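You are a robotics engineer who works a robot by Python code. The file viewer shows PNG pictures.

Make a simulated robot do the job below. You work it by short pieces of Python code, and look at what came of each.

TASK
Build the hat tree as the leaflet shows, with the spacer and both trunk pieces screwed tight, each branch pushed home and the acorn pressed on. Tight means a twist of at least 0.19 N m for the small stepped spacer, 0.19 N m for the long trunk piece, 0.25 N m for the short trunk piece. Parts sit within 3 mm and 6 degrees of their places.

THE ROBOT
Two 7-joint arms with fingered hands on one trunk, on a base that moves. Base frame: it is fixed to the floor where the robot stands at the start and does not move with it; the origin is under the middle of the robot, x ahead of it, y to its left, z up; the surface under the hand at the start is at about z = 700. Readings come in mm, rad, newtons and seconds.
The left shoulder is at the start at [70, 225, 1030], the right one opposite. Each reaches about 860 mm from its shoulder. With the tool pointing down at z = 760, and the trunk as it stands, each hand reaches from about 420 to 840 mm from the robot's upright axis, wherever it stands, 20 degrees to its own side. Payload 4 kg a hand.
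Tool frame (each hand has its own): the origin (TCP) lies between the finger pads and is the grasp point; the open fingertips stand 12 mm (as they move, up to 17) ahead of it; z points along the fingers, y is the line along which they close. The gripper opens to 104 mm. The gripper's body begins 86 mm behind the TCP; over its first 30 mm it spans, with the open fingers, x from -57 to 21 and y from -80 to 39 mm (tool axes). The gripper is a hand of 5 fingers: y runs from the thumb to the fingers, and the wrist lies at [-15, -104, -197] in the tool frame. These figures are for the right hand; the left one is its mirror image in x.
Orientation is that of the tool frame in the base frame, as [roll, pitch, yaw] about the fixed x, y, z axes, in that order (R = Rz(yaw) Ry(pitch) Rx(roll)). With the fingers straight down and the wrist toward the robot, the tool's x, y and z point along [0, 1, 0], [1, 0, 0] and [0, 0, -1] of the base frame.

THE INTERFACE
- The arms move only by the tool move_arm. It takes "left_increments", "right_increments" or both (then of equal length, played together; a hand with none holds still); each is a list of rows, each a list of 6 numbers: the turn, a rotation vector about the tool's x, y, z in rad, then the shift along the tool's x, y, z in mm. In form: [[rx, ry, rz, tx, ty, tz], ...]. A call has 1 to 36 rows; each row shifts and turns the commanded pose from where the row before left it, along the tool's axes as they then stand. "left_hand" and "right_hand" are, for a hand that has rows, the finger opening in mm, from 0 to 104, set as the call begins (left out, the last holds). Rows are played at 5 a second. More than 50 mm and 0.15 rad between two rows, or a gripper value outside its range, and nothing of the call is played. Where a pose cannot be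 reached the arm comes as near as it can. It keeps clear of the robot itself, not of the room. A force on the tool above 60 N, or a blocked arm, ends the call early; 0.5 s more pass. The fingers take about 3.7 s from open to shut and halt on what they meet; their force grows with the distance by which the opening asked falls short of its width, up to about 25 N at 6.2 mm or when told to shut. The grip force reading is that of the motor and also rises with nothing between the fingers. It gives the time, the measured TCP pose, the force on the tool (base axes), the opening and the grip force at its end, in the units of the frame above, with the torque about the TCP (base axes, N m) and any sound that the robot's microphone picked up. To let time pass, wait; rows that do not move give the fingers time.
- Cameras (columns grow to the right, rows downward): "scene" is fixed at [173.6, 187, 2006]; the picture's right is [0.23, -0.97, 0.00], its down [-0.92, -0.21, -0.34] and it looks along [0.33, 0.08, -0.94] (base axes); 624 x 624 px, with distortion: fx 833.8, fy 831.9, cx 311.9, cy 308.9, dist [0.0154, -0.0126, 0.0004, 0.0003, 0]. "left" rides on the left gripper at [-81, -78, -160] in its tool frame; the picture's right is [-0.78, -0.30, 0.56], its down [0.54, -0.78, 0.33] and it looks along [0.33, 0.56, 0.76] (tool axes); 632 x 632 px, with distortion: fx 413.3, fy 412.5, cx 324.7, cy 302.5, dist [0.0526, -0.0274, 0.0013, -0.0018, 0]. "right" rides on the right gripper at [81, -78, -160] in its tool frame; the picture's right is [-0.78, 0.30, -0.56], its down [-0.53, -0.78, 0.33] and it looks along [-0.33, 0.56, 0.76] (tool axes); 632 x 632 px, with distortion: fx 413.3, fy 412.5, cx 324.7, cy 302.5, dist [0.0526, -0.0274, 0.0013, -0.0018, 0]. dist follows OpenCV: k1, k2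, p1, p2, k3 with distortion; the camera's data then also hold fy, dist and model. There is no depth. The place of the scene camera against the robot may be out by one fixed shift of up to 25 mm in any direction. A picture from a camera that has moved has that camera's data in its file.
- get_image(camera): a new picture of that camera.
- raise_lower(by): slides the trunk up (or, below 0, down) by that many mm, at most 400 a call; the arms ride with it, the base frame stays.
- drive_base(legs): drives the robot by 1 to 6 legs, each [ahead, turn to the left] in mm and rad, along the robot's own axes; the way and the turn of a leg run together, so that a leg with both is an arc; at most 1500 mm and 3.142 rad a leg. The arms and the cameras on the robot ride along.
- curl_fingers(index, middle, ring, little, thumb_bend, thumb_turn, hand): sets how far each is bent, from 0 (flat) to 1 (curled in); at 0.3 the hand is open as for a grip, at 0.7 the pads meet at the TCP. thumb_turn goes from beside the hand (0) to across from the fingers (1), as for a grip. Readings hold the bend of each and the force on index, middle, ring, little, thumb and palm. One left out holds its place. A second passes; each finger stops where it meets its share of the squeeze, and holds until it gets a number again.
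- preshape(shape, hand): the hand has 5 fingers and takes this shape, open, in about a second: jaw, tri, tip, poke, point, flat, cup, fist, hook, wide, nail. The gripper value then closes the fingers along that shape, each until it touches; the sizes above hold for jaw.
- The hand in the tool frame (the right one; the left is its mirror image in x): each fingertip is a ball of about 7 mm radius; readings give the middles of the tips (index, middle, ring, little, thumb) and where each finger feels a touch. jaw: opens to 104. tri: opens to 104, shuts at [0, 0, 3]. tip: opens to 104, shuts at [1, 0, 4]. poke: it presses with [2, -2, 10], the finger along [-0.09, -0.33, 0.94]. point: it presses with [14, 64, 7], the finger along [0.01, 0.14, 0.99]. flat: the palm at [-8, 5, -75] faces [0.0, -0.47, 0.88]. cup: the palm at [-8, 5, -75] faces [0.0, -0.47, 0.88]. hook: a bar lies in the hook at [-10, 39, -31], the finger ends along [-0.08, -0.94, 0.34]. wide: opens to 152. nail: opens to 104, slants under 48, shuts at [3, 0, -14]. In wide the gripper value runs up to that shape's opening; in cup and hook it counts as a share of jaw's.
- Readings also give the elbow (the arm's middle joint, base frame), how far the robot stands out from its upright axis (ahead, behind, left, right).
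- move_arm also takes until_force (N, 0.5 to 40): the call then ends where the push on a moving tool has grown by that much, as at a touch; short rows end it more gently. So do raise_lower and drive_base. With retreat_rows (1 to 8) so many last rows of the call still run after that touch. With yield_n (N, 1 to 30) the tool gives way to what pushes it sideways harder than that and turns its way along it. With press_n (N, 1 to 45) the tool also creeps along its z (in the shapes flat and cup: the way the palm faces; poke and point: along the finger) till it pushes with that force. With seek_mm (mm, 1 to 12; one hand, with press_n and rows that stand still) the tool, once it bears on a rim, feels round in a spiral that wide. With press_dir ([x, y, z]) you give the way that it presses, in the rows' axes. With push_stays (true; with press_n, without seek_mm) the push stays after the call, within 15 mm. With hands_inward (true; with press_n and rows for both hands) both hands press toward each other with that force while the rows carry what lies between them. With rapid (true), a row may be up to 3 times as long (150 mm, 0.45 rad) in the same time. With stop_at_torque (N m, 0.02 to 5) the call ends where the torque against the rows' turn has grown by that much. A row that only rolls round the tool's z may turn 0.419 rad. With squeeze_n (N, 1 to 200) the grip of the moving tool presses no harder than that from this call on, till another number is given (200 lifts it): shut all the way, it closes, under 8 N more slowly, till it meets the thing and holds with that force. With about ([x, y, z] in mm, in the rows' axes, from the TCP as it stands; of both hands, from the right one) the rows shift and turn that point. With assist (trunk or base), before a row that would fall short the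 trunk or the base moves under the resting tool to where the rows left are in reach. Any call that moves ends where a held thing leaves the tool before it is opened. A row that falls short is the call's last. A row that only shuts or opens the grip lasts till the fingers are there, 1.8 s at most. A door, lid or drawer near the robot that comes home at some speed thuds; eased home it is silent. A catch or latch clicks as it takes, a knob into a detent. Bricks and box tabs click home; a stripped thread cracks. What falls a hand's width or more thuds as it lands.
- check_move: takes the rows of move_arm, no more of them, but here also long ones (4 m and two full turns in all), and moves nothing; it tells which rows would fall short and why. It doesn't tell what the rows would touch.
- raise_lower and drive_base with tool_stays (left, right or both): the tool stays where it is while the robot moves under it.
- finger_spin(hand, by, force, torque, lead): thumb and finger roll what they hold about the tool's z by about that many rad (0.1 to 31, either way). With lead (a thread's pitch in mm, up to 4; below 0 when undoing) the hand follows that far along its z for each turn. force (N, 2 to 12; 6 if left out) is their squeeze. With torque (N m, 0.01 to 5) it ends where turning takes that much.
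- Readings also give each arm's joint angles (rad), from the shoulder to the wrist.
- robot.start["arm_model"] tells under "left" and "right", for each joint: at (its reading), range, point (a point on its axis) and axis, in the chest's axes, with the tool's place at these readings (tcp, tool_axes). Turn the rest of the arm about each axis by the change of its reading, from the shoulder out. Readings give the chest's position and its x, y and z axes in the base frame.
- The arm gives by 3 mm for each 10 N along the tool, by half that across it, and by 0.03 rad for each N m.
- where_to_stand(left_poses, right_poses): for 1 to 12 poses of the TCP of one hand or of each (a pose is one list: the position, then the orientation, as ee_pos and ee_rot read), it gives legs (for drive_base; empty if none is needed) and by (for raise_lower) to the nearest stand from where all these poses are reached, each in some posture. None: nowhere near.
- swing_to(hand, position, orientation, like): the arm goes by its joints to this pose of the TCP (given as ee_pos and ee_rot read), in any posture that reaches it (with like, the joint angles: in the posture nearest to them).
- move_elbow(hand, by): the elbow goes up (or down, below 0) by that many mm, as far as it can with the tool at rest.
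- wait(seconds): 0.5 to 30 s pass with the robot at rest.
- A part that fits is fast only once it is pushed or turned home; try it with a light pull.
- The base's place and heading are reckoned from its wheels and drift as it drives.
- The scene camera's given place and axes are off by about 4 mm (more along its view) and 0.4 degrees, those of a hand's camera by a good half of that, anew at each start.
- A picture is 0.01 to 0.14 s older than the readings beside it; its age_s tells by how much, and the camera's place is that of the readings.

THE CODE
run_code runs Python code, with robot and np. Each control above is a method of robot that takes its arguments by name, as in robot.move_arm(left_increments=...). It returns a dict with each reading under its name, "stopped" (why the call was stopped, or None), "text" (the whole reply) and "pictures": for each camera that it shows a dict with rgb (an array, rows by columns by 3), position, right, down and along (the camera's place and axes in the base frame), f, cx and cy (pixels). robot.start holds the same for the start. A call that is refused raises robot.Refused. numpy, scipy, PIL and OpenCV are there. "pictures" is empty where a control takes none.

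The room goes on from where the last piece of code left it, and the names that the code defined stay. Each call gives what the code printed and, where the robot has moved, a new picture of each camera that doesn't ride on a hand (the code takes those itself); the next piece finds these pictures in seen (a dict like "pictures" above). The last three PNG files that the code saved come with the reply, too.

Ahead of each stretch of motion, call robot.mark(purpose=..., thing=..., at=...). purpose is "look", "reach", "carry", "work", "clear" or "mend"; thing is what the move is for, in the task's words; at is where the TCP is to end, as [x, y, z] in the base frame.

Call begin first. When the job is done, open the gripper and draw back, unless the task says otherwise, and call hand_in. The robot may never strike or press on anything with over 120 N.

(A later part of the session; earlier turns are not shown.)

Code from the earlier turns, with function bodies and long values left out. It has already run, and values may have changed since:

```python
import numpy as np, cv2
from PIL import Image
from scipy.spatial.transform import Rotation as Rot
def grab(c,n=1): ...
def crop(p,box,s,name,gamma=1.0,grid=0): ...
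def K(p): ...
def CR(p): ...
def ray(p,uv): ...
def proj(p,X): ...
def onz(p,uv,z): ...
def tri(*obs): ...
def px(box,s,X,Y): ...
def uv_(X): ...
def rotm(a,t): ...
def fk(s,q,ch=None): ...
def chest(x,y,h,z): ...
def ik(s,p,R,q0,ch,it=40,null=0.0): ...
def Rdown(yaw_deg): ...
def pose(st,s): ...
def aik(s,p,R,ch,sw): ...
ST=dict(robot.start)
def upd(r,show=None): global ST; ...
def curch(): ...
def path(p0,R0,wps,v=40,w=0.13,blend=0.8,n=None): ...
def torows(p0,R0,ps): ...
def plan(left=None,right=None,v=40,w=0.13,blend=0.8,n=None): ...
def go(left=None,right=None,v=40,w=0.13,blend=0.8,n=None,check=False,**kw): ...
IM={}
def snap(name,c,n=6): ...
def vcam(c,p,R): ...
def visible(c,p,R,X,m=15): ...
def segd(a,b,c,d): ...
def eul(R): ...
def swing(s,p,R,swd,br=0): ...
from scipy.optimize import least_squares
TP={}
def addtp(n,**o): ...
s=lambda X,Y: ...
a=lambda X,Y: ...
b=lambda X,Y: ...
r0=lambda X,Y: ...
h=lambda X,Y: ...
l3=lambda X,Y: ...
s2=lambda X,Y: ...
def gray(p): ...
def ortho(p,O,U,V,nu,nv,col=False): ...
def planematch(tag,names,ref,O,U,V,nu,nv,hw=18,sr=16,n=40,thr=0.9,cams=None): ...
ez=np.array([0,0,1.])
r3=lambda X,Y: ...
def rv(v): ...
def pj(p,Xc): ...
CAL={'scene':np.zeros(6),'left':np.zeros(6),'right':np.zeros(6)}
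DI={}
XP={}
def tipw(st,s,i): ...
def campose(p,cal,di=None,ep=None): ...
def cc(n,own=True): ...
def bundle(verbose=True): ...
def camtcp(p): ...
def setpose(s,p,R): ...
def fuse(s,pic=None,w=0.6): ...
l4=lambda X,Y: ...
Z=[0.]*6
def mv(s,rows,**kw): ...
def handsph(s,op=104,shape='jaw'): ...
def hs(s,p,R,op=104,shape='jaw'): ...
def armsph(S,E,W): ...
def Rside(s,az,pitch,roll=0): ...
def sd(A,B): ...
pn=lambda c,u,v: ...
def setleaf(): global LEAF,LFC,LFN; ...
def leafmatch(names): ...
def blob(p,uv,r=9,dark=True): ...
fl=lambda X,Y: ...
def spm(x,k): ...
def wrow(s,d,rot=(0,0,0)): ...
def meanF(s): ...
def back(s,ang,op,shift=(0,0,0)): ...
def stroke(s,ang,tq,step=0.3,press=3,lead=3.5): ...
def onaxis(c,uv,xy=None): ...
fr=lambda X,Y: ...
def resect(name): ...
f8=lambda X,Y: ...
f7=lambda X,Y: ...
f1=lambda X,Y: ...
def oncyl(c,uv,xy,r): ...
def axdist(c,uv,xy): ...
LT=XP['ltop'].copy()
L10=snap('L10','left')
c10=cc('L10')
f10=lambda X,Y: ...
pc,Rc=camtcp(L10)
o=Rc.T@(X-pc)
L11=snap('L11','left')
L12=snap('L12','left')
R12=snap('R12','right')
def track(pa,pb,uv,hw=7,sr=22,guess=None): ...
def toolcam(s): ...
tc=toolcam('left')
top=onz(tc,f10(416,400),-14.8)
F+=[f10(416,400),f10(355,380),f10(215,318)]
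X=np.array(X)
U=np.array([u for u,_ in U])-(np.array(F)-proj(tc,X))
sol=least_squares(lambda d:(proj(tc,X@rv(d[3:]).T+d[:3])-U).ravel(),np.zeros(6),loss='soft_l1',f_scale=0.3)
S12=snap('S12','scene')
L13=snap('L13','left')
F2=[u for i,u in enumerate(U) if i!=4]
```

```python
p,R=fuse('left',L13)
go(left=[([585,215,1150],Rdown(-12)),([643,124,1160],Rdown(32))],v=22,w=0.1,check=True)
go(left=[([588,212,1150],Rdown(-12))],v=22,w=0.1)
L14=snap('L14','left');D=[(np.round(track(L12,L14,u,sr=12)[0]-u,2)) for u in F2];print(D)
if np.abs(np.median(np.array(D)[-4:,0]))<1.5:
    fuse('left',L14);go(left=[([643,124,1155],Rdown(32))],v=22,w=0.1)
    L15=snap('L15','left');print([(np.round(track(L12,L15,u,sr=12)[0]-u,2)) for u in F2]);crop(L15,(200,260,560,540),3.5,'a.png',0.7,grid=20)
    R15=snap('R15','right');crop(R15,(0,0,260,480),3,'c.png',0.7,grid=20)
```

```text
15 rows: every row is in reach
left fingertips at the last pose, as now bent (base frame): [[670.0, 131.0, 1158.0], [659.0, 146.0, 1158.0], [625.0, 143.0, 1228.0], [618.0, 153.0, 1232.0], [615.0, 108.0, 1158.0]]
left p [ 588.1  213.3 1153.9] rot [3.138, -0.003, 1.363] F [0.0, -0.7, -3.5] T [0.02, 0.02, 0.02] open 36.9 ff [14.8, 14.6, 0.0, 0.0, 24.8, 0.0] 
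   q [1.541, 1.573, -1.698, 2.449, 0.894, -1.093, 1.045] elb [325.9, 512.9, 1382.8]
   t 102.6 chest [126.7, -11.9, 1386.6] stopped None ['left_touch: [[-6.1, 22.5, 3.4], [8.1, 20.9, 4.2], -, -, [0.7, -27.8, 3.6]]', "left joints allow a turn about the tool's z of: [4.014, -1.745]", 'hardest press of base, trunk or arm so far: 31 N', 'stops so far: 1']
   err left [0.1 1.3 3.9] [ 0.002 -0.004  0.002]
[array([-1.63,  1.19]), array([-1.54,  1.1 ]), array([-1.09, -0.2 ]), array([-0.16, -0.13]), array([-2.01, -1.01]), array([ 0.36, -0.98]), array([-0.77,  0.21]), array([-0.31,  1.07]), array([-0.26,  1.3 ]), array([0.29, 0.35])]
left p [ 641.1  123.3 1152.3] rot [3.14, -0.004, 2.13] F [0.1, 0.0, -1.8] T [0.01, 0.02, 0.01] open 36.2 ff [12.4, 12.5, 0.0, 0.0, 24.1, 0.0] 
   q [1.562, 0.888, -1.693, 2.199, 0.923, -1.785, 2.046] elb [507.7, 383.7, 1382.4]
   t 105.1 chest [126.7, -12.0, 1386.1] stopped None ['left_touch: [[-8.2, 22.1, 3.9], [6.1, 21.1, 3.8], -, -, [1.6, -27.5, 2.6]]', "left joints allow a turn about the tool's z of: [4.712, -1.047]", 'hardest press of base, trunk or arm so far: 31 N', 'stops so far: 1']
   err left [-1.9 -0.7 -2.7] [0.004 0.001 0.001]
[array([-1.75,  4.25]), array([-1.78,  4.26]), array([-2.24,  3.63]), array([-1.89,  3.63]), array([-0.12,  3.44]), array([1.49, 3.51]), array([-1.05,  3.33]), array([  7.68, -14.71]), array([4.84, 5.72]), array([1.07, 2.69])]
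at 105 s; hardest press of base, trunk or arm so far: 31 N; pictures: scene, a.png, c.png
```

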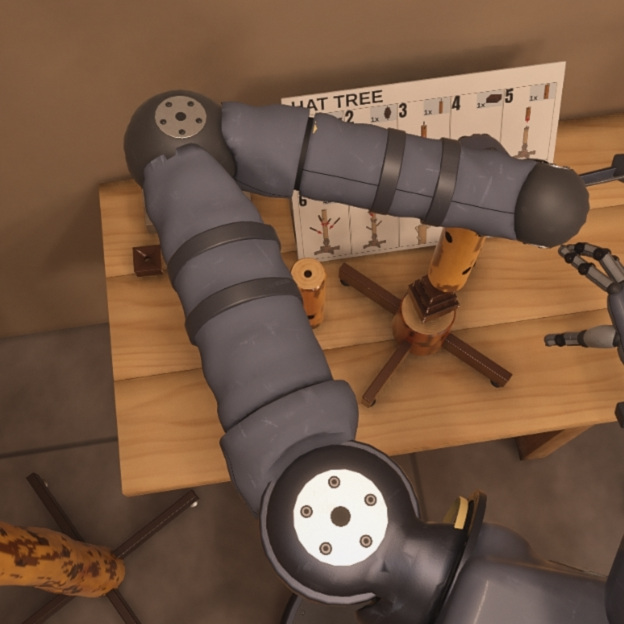

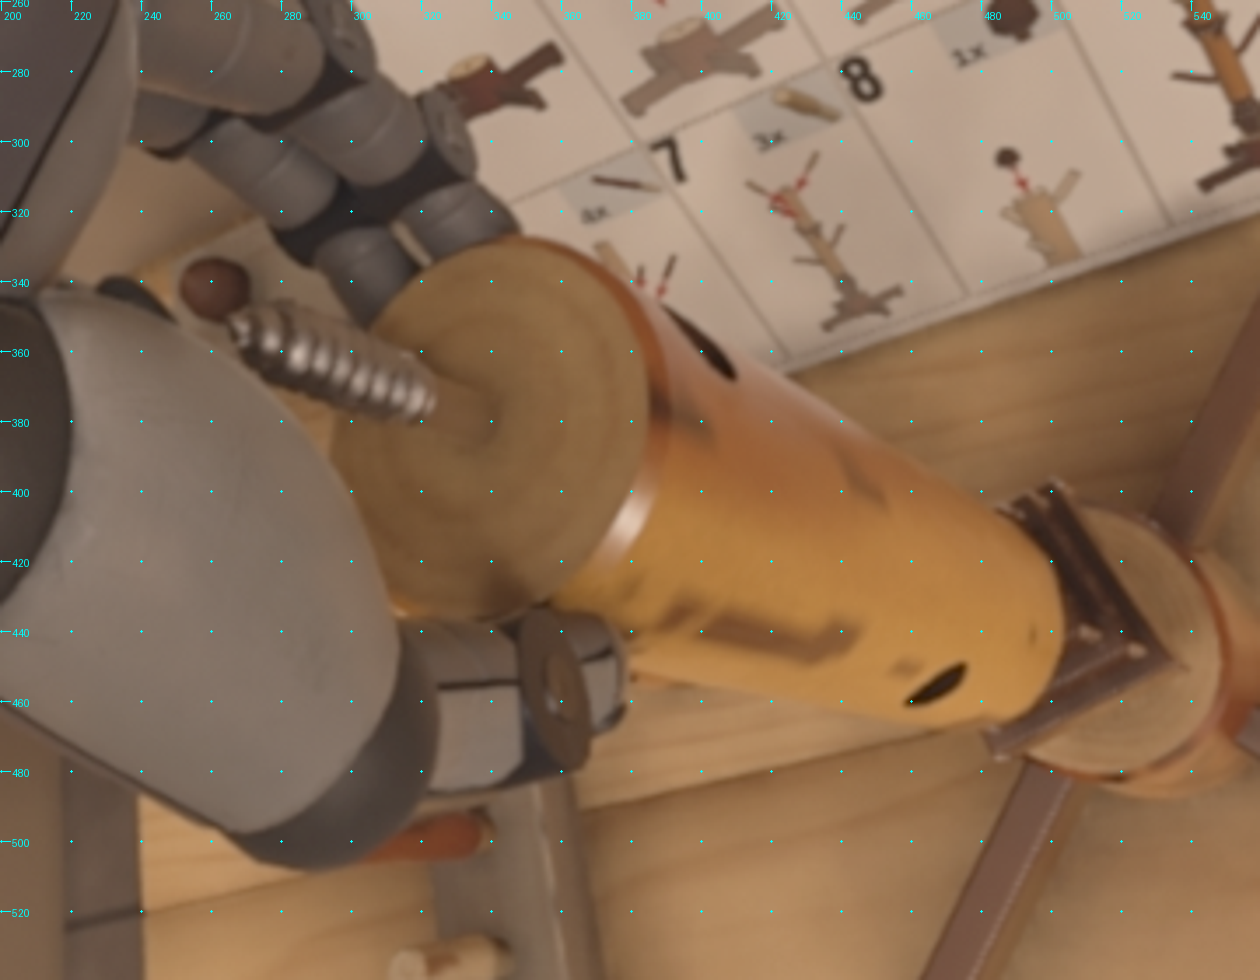

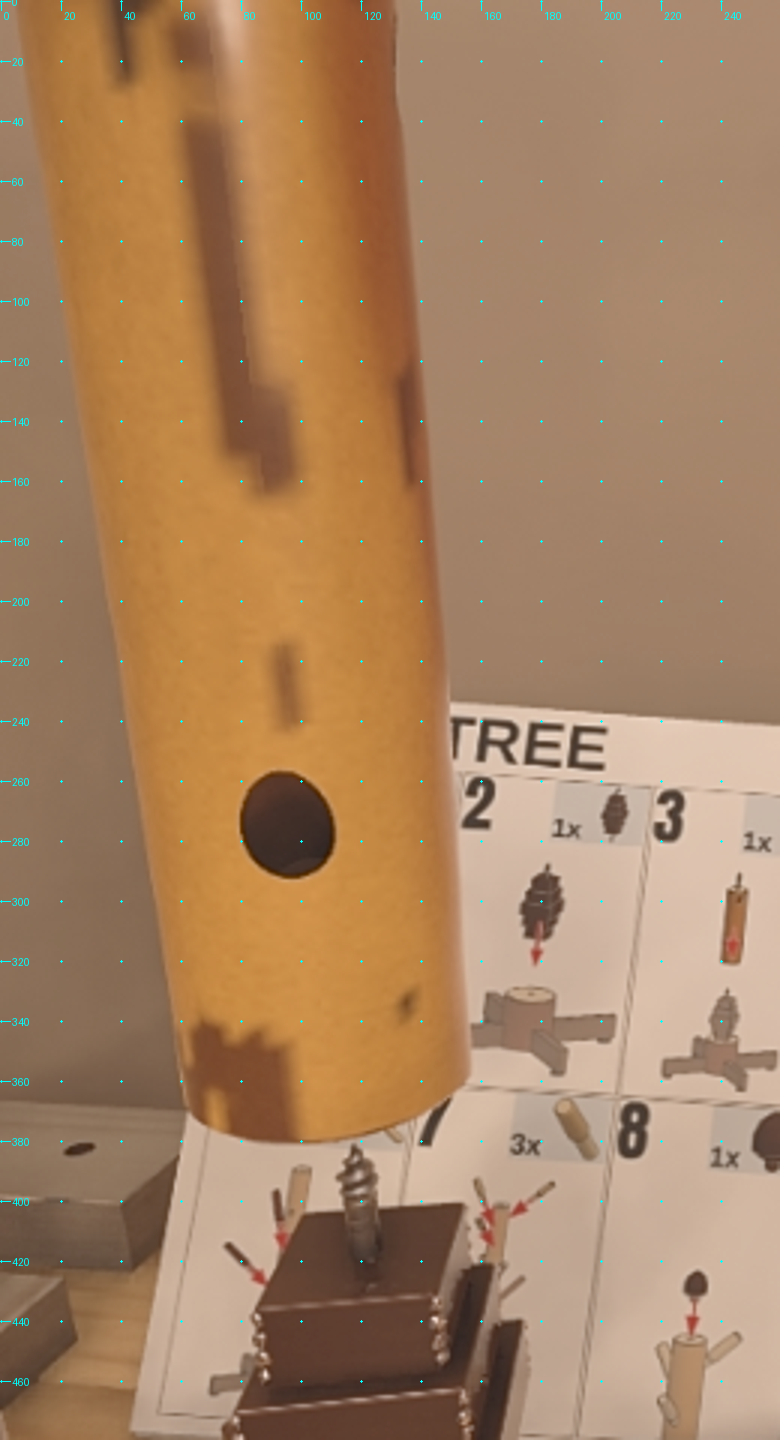

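```python
def resect(name,keep=True):
    leafmatch([name]);ks=[k for k in TP if name in TP[k] and k in XP];X=np.array([XP[k] for k in ks]);U=np.array([TP[k][name] for k in ks])
    def f(d):
        o,C=campose(IM[name],CAL,d);return np.r_[(pj(IM[name],(X-o)@C)-U).ravel()/0.3,d/([0.6]*3+[1.5]*3)]
    if len(ks): DI[name]=least_squares(f,np.zeros(6),loss='soft_l1').x;print(name,len(ks),DI[name].round(1))
    return cc(name)
def linedist(c,uv,P,a):
    o,d=ray(c,uv);n=np.cross(d,a);return (o-P)@n/np.linalg.norm(n)
def circdist(c,uv,P,a,r):
    e1=np.cross(a,[1,0,0.]);e1/=np.linalg.norm(e1);e2=np.cross(a,e1);t=np.linspace(0,2*np.pi,181)[:,None]
    Q=proj(c,P+r*(np.cos(t)*e1+np.sin(t)*e2)).astype(np.float64);dd=np.linalg.norm(Q[:-1]-uv,axis=1);i=dd.argmin();tg=Q[i+1]-Q[i-1 if i else -2];tg/=np.linalg.norm(tg)
    return (tg[0]*(uv[1]-Q[i,1])-tg[1]*(uv[0]-Q[i,0]))*np.linalg.norm(P-c['position'])/c['f']
def fitcyl(sil,rim,tops,B0,r0,L0,sr=0.5,sL=2):
    def f(x):
        B=x[:3];a_=np.r_[x[3:5],1];a_/=np.linalg.norm(a_)
        return np.r_[[abs(linedist(c,u,B,a_))-x[5] for c,u in sil],[circdist(c,np.array(u),B,a_,x[5]-0.6) for c,u in rim],np.concatenate([(proj(c,B+a_*x[6])-u)*.45 for c,u in tops]+[[]]),(x[5]-r0)/sr*.5,(x[6]-L0)/sL*.5]
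    sol=least_squares(f,np.r_[B0,0,0,r0,L0],x_scale=[1,1,1,.01,.01,1,1],diff_step=None);x=sol.x;a_=np.r_[x[3:5],1];a_/=np.linalg.norm(a_)
    print('cyl',x,'res',sol.fun.round(1));return x[:3],a_,x[6]
cl=resect('L15');cr=resect('R15');fr=lambda X,Y:px((0,0),3,X,Y)
sil=[(cr,fr(*u)) for u in[(20,20),(60,280),(112,600),(160,930),(186,1095),(397,120),(414,330),(441,620),(462,940),(471,1065)]]+[(cl,f10(*u)) for u in[(780,372),(880,435),(990,508),(680,683),(790,705),(900,724)]]
rim=[(cr,fr(*u)) for u in[(215,1130),(290,1142),(380,1130),(450,1100)]]+[(cl,f10(*u)) for u in[(1037,555),(1063,620),(1045,688),(990,718)]]
B,ax,Ln=fitcyl(sil,rim,[(cl,f10(463,417))],[641,124,955],26.3,202)
STUD=onaxis(cr,fr(354,1146));print('stud',STUD,'top',B+ax*Ln)
for u,v in (((288,824),(936,684)),((407,1003),(1033,632)),((287,685),(905,668))):
    X,e=tri((cr,fr(*u)),(cl,f10(*v)));d=X-B;print(X,e,d@ax,np.linalg.norm(d-ax*(d@ax)))
p,R=fuse('left',L15);print(p,R[:,2],R.T@(B-p),R.T@(B+ax*Ln-p))
```

```text
lf {'L15': 38}
L15 38 [-0.3 -0.8 -0.5 -0.9  0.3 -0.7]
lf {'R15': 22}
R15 22 [-0.9 -1.1  1.6  0.1 -0.8 -0.2]
cyl [636.257 117.504 954.356   0.025   0.005  25.802 206.046] res [-0.6 -0.5 -0.5  0.1  0.  -0.6 -0.7 -0.1 -0.6 -0.5  0.9  0.9  0.2  0.9
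  1.   0.5 -0.1 -0.1  0.1  0.4 -0.5  0.4  0.8 -1.6  0.4  0.2 -0.5  1. ]
stud [642.934 123.43  933.13 ] top [ 641.335  118.542 1160.337]
[ 619.747  100.221 1017.269] [0.1, 0.1] 62.39884582664171 25.212531064289507
[633.486  92.434 979.249] [0.2, 0.2] 24.690487128838544 25.421581788324886
[ 621.522   98.413 1041.51 ] [0.0, 0.0] 86.66741694661324 25.81135600138876
[ 641.964  122.979 1152.737] [-0.001  0.003 -1.   ] [ -2.16   -7.814 198.373] [-3.401 -2.89  -7.611]
at 105 s; hardest press of base, trunk or arm so far: 31 N; pictures: none, as the robot has not moved
```

```python
def align(a_,b_):
    v=np.cross(a_,b_);n=np.linalg.norm(v);return np.eye(3) if n<1e-9 else rotm(v,np.arctan2(n,a_@b_))
BT=R.T@(B-p);AT=R.T@ax
Rg=align(ax,ez)@R
go(left=[(STUD+[0,0,4]-Rg@BT,Rg)],v=10)
L16=snap('L16','left');R16=snap('R16','right');p,R=fuse('left',L16);print(p+R@BT-STUD,R@AT)
cl2=resect('L16');cr2=resect('R16')
for u,v in (((288,824),(936,684)),((407,1003),(1033,632)),((287,685),(905,668))):
    X,e=tri((cr,fr(*u)),(cl,f10(*v)));Xp=p+R@(pose(L15['st'],'left')[1].T@(X-pose(L15['st'],'left')[0]))
    u2,c1=track(R15,R16,fr(*u),hw=20 if u[1]<900 else 8,sr=12,guess=proj(cr2,Xp));v2,c2=track(L15,L16,f10(*v),hw=9 if u[1]<900 else 4,sr=5)
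    X2,e=tri((cr2,u2),(cl2,v2));print(X2-Xp,e,c1,c2)
def overlay(c,box,sc,name,pts=(),circles=(),gamma=0.7):
    from PIL import ImageDraw
    im=crop(c,box,sc,name,gamma,grid=20);d=ImageDraw.Draw(im);T=lambda u:tuple((np.array(u)+0.5-box[:2])*sc)
    for X in pts: x,y=T(proj(c,X));d.line([x-5,y,x+5,y],fill=(0,255,0));d.line([x,y-5,x,y+5],fill=(0,255,0))
    for P_,a_,r_ in circles:
        e1=np.cross(a_,[1,0.1,0.]);e1/=np.linalg.norm(e1);e2=np.cross(a_,e1);t=np.linspace(0,2*np.pi,61)[:,None]
        d.line([T(u) for u in proj(c,P_+r_*(np.cos(t)*e1+np.sin(t)*e2))],fill=(0,255,0))
    im.save(name)
B2=p+R@BT
overlay(cr2,(20,200,220,480),4,'a.png',[STUD],[(np.r_[STUD[:2],B2[2]],ez,25.5)]);overlay(cl2,(400,360,560,500),5,'b.png',[STUD],[(np.r_[STUD[:2],B2[2]],ez,25.5)])
```

```text
left p [ 645.   127.2 1135.8] rot [3.122, 0.003, 2.13] F [-0.4, -0.4, -2.1] T [0.0, 0.0, 0.02] open 35.6 ff [12.9, 10.9, 0.0, 0.1, 24.2, 0.0] 
   q [1.527, 0.895, -1.719, 2.199, 0.853, -1.765, 2.059] elb [509.8, 389.5, 1373.3]
   t 106.2 chest [126.9, -12.3, 1386.1] stopped None ['left_touch: [[-8.0, 22.1, 4.1], [7.2, 21.4, 4.6], -, -, [1.1, -28.1, 3.2]]', "left joints allow a turn about the tool's z of: [4.712, -1.047]", 'hardest press of base, trunk or arm so far: 31 N', 'stops so far: 1']
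   err left [ 1.25  -0.705  0.184] [ 0.     0.005 -0.002]
[ 0.666 -0.746  3.611] [0.003 0.    1.   ]
lf {'L16': 38}
L16 38 [-0.7 -1.   0.6 -0.5  0.7 -0.7]
lf {'R16': 21}
R16 21 [-0.9 -1.   1.6  0.1 -0.9 -0.1]
[-1.454 -1.066  0.538] [0.3, 0.3] 0.9242398 0.99281204
[-1.453 -1.406  0.205] [0.2, 0.2] 0.9661195 0.9757137
[-1.434 -0.86   0.238] [0.1, 0.1] 0.97049326 0.9931727
at 106 s; hardest press of base, trunk or arm so far: 31 N; pictures: scene, a.png, b.png
```

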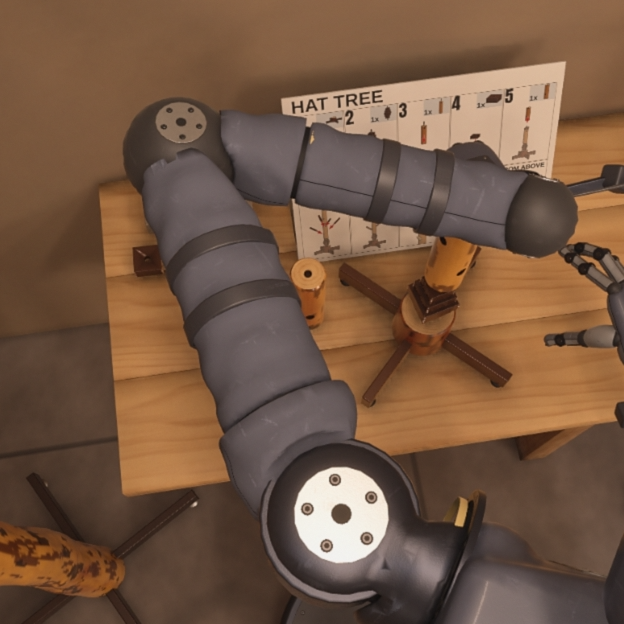

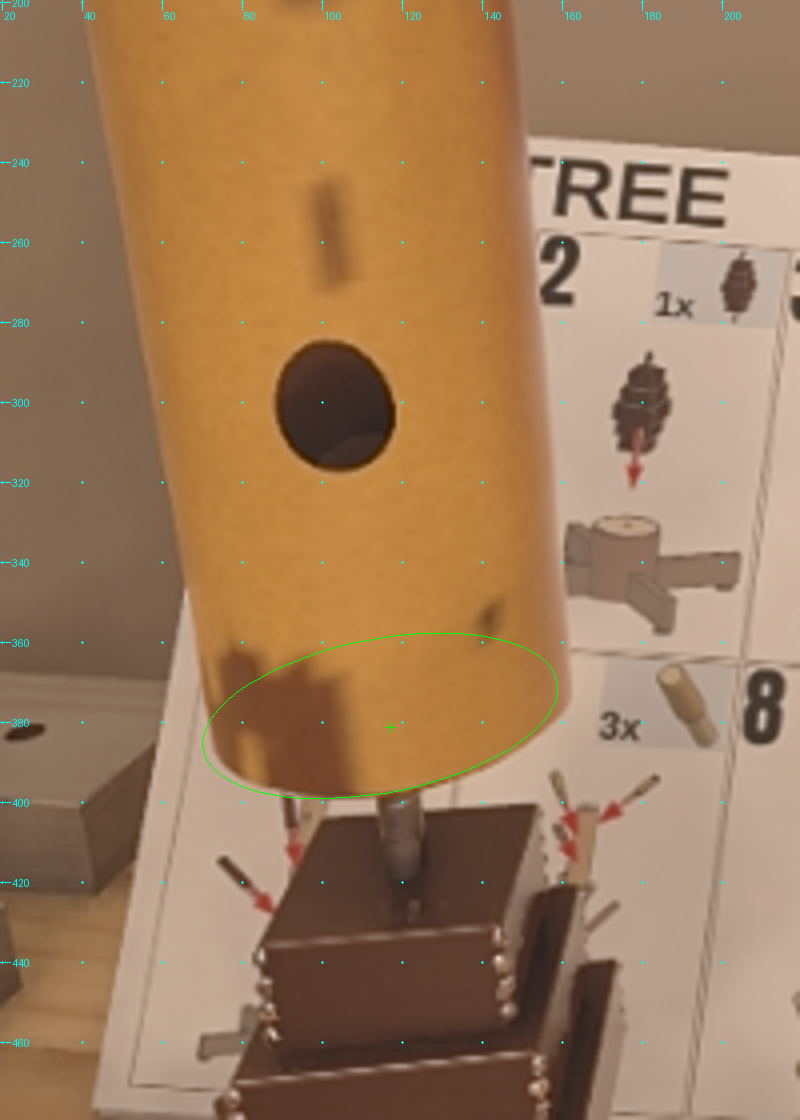

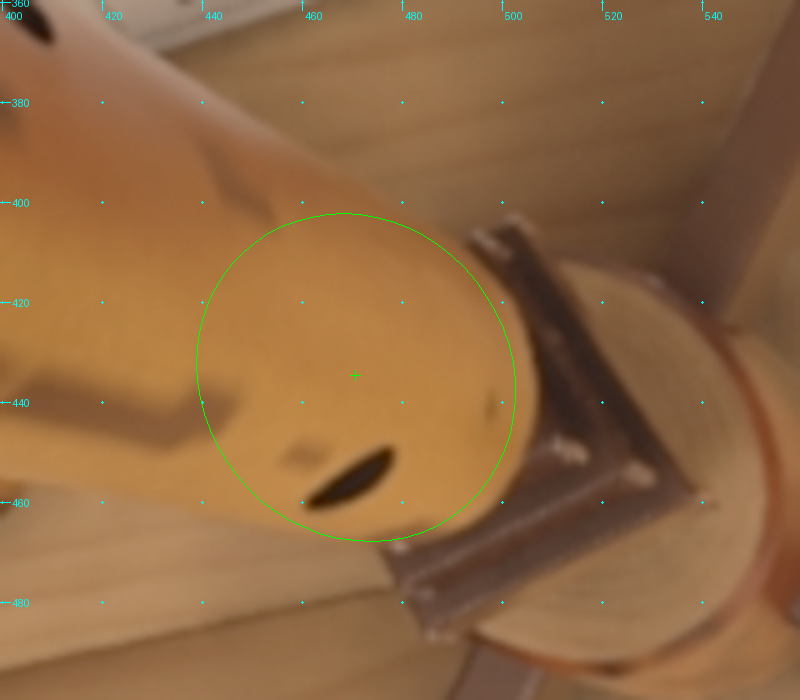

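```python
mv('left',[wrow('left',[0.6,2.4,0])]+[wrow('left',[0,0,-3])]*10,until_force=5)
L17=snap('L17','left');R17=snap('R17','right');p,R=fuse('left',L17);print(p+R@BT-STUD,R@AT);B2=p+R@BT
overlay(resect('R17'),(20,200,220,480),4,'a.png',[STUD],[(np.r_[STUD[:2],B2[2]],ez,25.5)]);overlay(resect('L17'),(240,300,560,500),4,'b.png',[STUD],[(np.r_[STUD[:2],B2[2]],ez,25.5),(np.r_[STUD[:2],B2[2]+205],ez,25.5)])
```

```text
left p [ 644.   128.9 1119.7] rot [3.12, 0.004, 2.131] F [-1.2, -1.1, -2.2] T [0.06, 0.0, 0.02] open 35.7 ff [12.8, 11.1, 0.1, 0.0, 25.3, 0.0] 
   q [1.492, 0.897, -1.735, 2.192, 0.813, -1.744, 2.07] elb [506.0, 388.2, 1367.5]
   t 108.3 chest [126.3, -12.3, 1386.1] stopped stopped in row 8 (left hand): the force on the tool changed by as much as was asked; the commanded pose now lies on the row's line, as far along as the tool got ['left_touch: [[-8.0, 21.5, 4.2], [7.6, 20.2, 3.7], -, -, [-1.3, -28.9, 3.2]]', "left joints allow a turn about the tool's z of: [4.712, -1.047]", 'hardest press of base, trunk or arm so far: 31 N', 'stops so far: 1', "stopped in row 8 (left hand): the force on the tool changed by as much as was asked; the commanded pose now lies on the row's line, as far along as the tool got"]
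[ -0.618   1.488 -12.204] [ 0.003 -0.     1.   ]
lf {'R17': 21}
R17 21 [-0.9 -1.   1.5  0.1 -0.9 -0.1]
lf {'L17': 38}
L17 38 [ 0.1 -1.3  0.7 -0.7 -0.3 -0.7]
at 108 s; hardest press of base, trunk or arm so far: 31 N; pictures: scene, a.png, b.png
```

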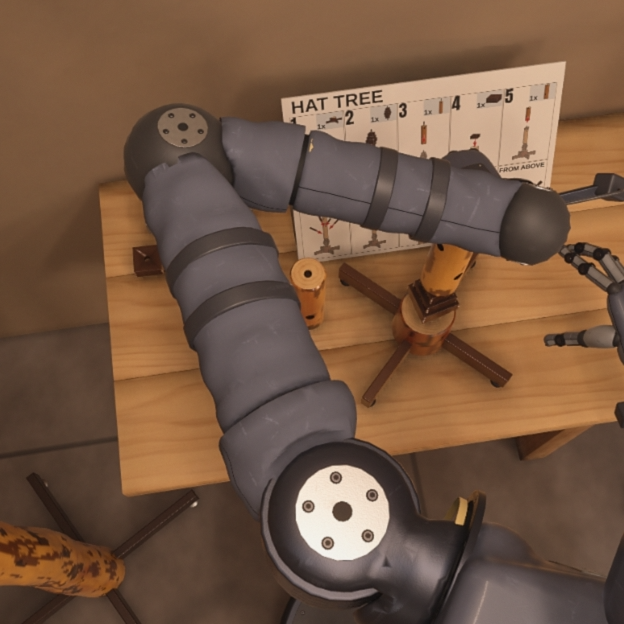

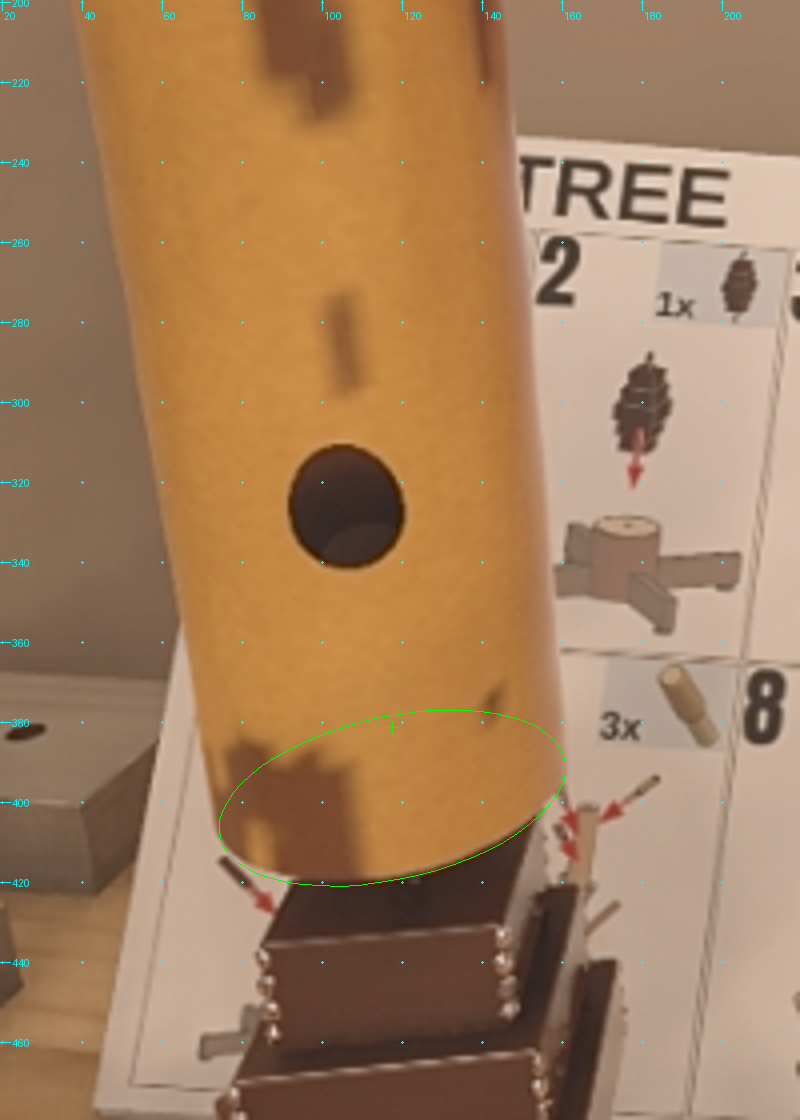

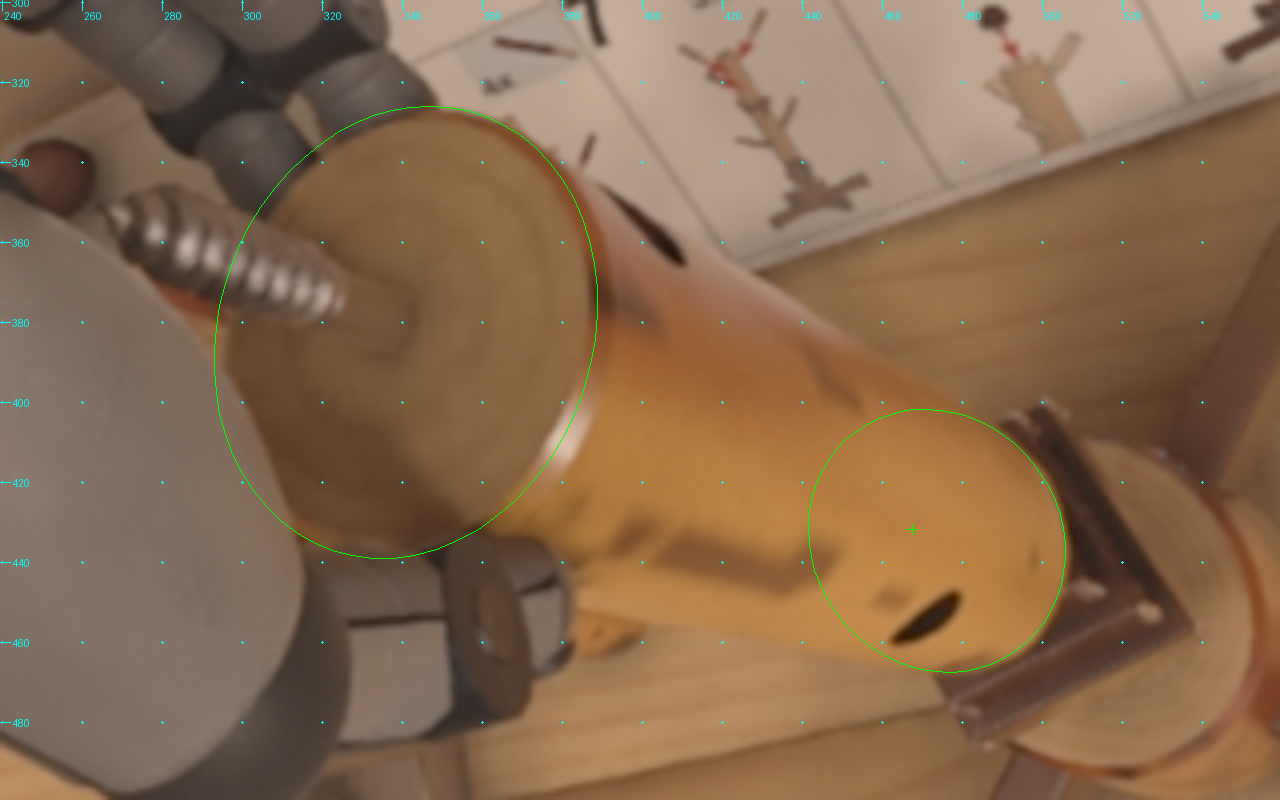

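```python
AX=STUD[:2].copy()
robot.mark(purpose='work',thing='long trunk piece',at=[643,123,1097])
def spinrows(s,ang,n,drop):
    p,R=pose(ST,s);c0=np.r_[AX,p[2]]
    return torows(p,R,[(c0+rotm(ez,-ang*k/n)@(p-c0)-ez*drop*k/n,rotm(ez,-ang*k/n)@R) for k in range(1,n+1)])
try: r=mv('left',spinrows('left',4.7,16,2.5)+[Z,Z],press_n=3,stop_at_torque=0.2)
except robot.Refused as e:
    print(e);r=mv('left',spinrows('left',4.7,32,2.5)+[Z,Z],press_n=3,stop_at_torque=0.2)
L18=snap('L18','left');R18=snap('R18','right');p,R=fuse('left',L18);print(p+R@BT-STUD,R@AT);B2=p+R@BT
overlay(resect('R18'),(0,0,260,480),3,'a.png',[STUD],[(np.r_[AX,B2[2]],ez,25.5)]);overlay(cc('L18'),(240,300,560,500),4,'b.png',[STUD],[(np.r_[AX,B2[2]],ez,25.5),(np.r_[AX,B2[2]+205],ez,25.5)])
```

```text
left p [ 637.4  124.1 1116.7] rot [3.12, 0.006, -2.564] F [1.3, 2.8, 1.0] T [0.05, -0.01, 0.04] open 36.0 ff [13.6, 12.8, 0.1, 0.0, 24.6, 0.0] 
   q [1.534, 0.593, -1.745, 1.58, 1.672, -2.032, -2.92] elb [555.7, 298.7, 1374.7]
   t 112.3 chest [126.7, -12.0, 1386.1] stopped None ['left_mean force: [0.0, 1.72, 0.27]', 'left_touch: [[-8.5, 21.7, 3.7], [6.2, 20.8, 3.6], -, -, [-0.2, -27.4, 2.3]]', 'right_mean force: [-0.17, -0.19, -0.11]', "left joints allow a turn about the tool's z of: [0.0, -5.76]", 'hardest press of base, trunk or arm so far: 31 N', 'stops so far: 1']
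[ -0.32   -0.49  -14.574] [-0.001  0.001  1.   ]
lf {'R18': 21}
R18 21 [-1.1 -1.   1.5  0.4 -0.7 -0.4]
at 112 s; hardest press of base, trunk or arm so far: 31 N; pictures: scene, a.png, b.png
```

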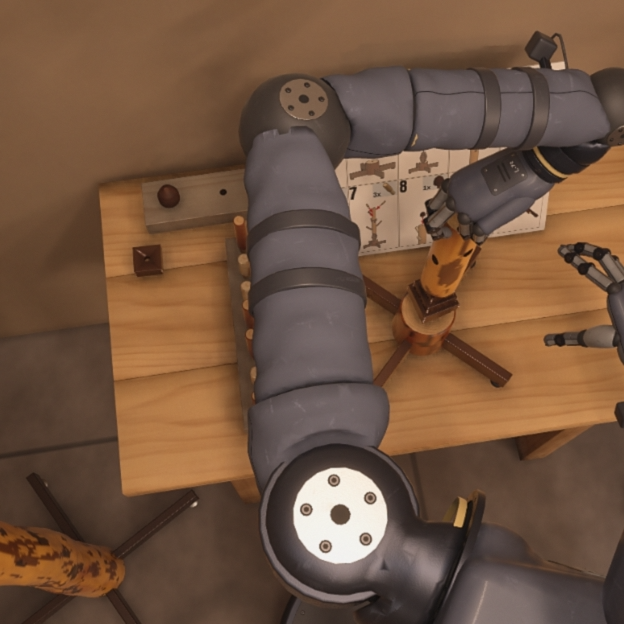

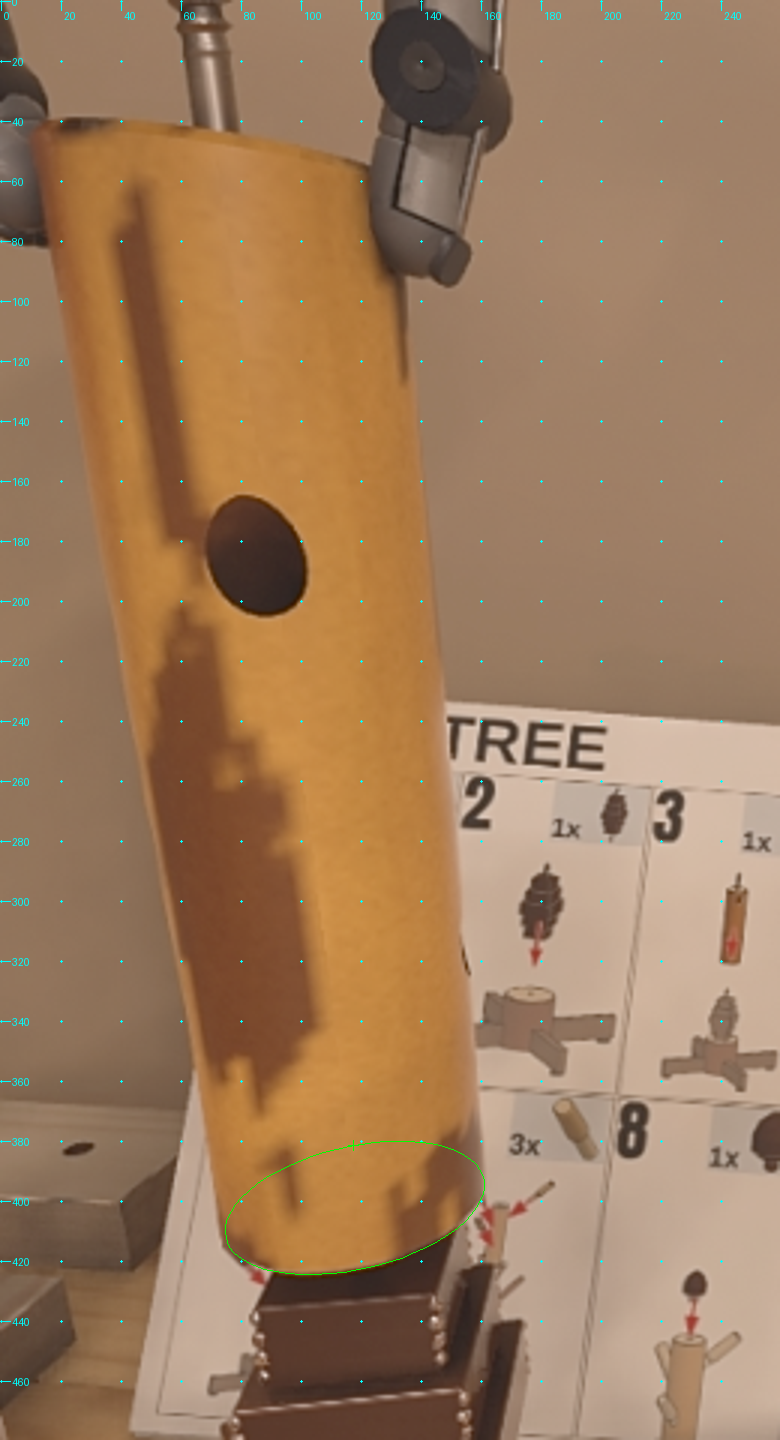

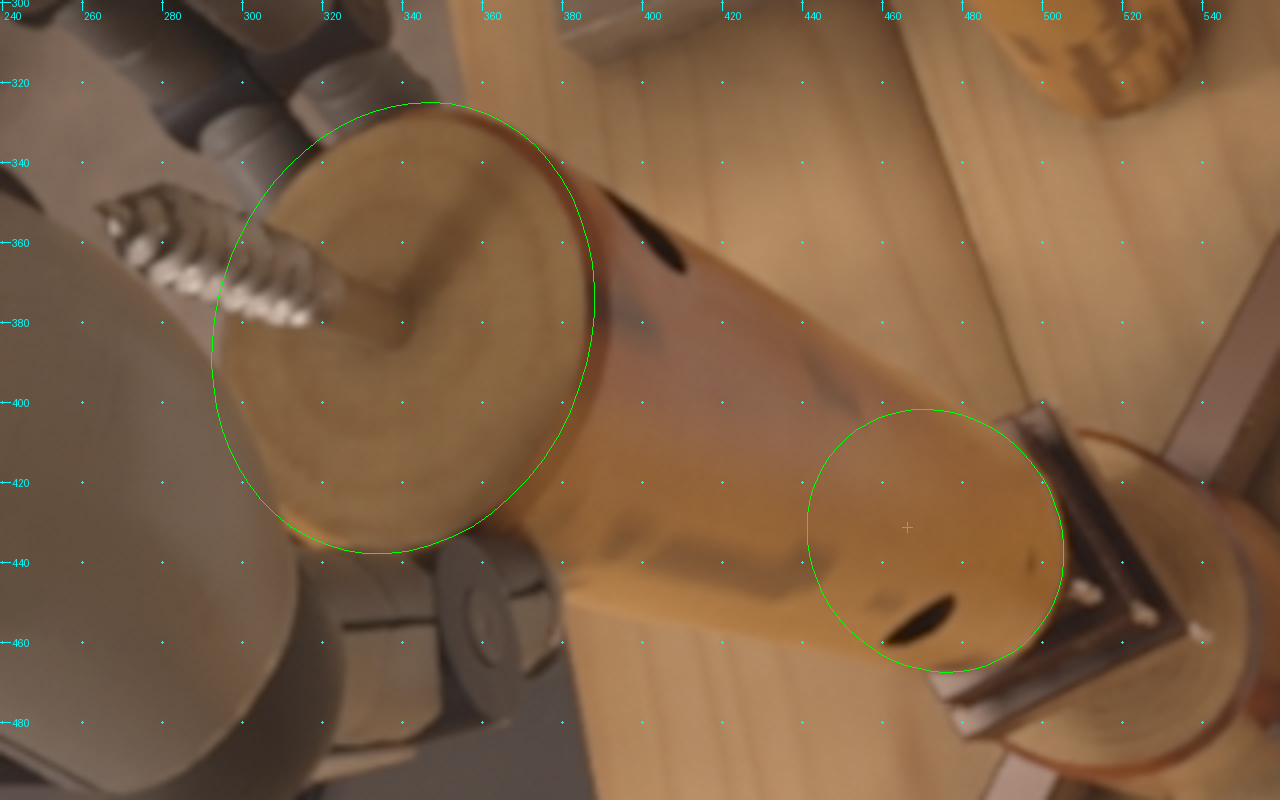

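```python
def yawof(R): return np.degrees(np.arctan2(R[1,1],R[0,1]))
def back2(s,yaw,z,op,off=(0,-1.5)):
    p,R=pose(ST,s);ang=np.radians((yaw-yawof(R))%360);n=int(np.ceil(ang/0.385))
    Rg=Rdown(yaw);pg=np.r_[AX,z]-Rg@np.r_[off,0];tilt=Rot.from_matrix(Rg@(rotm(ez,ang)@R).T).as_rotvec()
    ps=[(p+(pg-p)*min(1,2*k/n),rv(tilt*k/n)@rotm(ez,ang*k/n)@R) for k in range(1,n+1)]
    r=mv(s,[Z]+torows(p,R,ps),**{s+'_hand':op});fuse(s);return r
def stroke2(s,ang,n,tq,drop=None):
    r=mv(s,[Z]+spinrows(s,ang,n,0.25*ang if drop is None else drop)+[Z],press_n=3,stop_at_torque=tq,**{s+'_hand':0});fuse(s);return r
top=B2[2]+204;TURN=4.7
for i in range(3):
    back2('left',32,top-11,76)
    y0=yawof(pose(ST,'left')[1]);r=stroke2('left',4.65,16,0.2);TURN+=np.radians((y0-yawof(pose(ST,'left')[1]))%360);top-=2.6
    snap('R2%d'%i,'right');snap('L2%d'%i,'left')
    if r['stopped']: break
ims=[crop(IM['R2%d'%k],(0,0,200,480),2.5,'a.png',0.7,grid=20) for k in range(i+1)]
Image.fromarray(np.hstack([np.array(x) for x in ims])).save('a.png');print(TURN,top)
```

```text
left p [ 644.3  124.8 1111.8] rot [3.141, 0.013, 2.125] F [0.1, -0.1, -0.2] T [-0.03, -0.03, 0.0] open 76.7 ff [0.1, 0.0, 0.0, 0.1, 0.0, 0.0] 
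   q [1.497, 0.892, -1.759, 2.178, 0.819, -1.705, 2.082] elb [508.5, 388.6, 1366.6]
   t 116.6 chest [127.2, -14.3, 1385.8] stopped None ["left joints allow a turn about the tool's z of: [4.712, -1.047]", 'hardest press of base, trunk or arm so far: 31 N', 'stops so far: 1']
left p [ 641.9  125.8 1106.1] rot [-3.137, 0.012, -2.519] F [3.7, 1.3, 2.1] T [-0.18, -0.23, 0.06] open 37.0 ff [13.8, 11.3, 0.0, 0.1, 24.1, 0.0] 
   q [1.485, 0.604, -1.698, 1.559, 1.637, -2.023, -2.897] elb [550.6, 304.7, 1357.8]
   t 122.0 chest [126.1, -13.1, 1386.4] stopped None ['left_touch: [[-8.5, 22.2, 4.4], [8.5, 21.7, 0.8], -, -, [0.2, -26.2, 2.7]]', "left joints allow a turn about the tool's z of: [0.0, -5.76]", 'hardest press of base, trunk or arm so far: 31 N', 'stops so far: 1']
left p [ 641.8  125.7 1109.2] rot [-3.141, -0.013, 2.123] F [0.3, -0.7, -0.1] T [-0.04, -0.05, -0.03] open 75.7 ff [0.0, 0.1, 0.0, 0.0, 0.0, 0.1] 
   q [1.541, 0.869, -1.815, 2.168, 0.848, -1.698, 2.093] elb [512.8, 382.6, 1375.4]
   t 126.7 chest [127.5, -13.3, 1385.9] stopped None ["left joints allow a turn about the tool's z of: [4.712, -1.047]", 'hardest press of base, trunk or arm so far: 31 N', 'stops so far: 1']
left p [ 642.9  125.  1103.8] rot [-3.14, -0.018, -2.523] F [0.9, 3.0, 1.6] T [0.05, 0.01, 0.03] open 39.2 ff [12.3, 13.4, 0.0, 0.1, 24.6, 0.0] 
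   q [1.504, 0.6, -1.73, 1.541, 1.67, -2.002, -2.925] elb [553.3, 305.0, 1365.4]
   t 132.4 chest [127.9, -13.4, 1385.9] stopped None ['left_touch: [[-8.3, 24.5, 4.6], [8.0, 25.3, 3.6], -, -, [-0.8, -26.2, 3.4]]', "left joints allow a turn about the tool's z of: [0.0, -5.76]", 'hardest press of base, trunk or arm so far: 31 N', 'stops so far: 1']
left p [ 642.9  124.1 1105.3] rot [3.134, 0.002, 2.122] F [0.4, -0.5, 0.2] T [0.01, -0.01, 0.02] open 76.9 ff [0.0, 0.0, 0.0, 0.1, 0.0, 0.0] 
   q [1.496, 0.874, -1.78, 2.169, 0.812, -1.707, 2.091] elb [512.3, 382.0, 1366.5]
   t 136.9 chest [127.4, -13.2, 1386.2] stopped None ["left joints allow a turn about the tool's z of: [4.712, -1.047]", 'hardest press of base, trunk or arm so far: 31 N', 'stops so far: 1']
left p [ 642.4  125.  1102.3] rot [3.135, -0.009, -2.526] F [1.9, 2.9, 1.0] T [0.01, -0.02, 0.05] open 38.5 ff [11.7, 13.5, 0.0, 0.0, 24.4, 0.1] 
   q [1.487, 0.593, -1.716, 1.536, 1.649, -2.016, -2.925] elb [552.6, 301.3, 1357.9]
   t 142.4 chest [127.8, -12.4, 1386.1] stopped None ['left_touch: [[-7.7, 24.7, 3.2], [7.9, 24.3, 3.8], -, -, [0.3, -25.9, 2.6]]', "left joints allow a turn about the tool's z of: [0.0, -5.76]", 'hardest press of base, trunk or arm so far: 31 N', 'stops so far: 1']
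18.63802373423329 1114.756680486236
at 142 s; hardest press of base, trunk or arm so far: 31 N; pictures: scene, a.png
```

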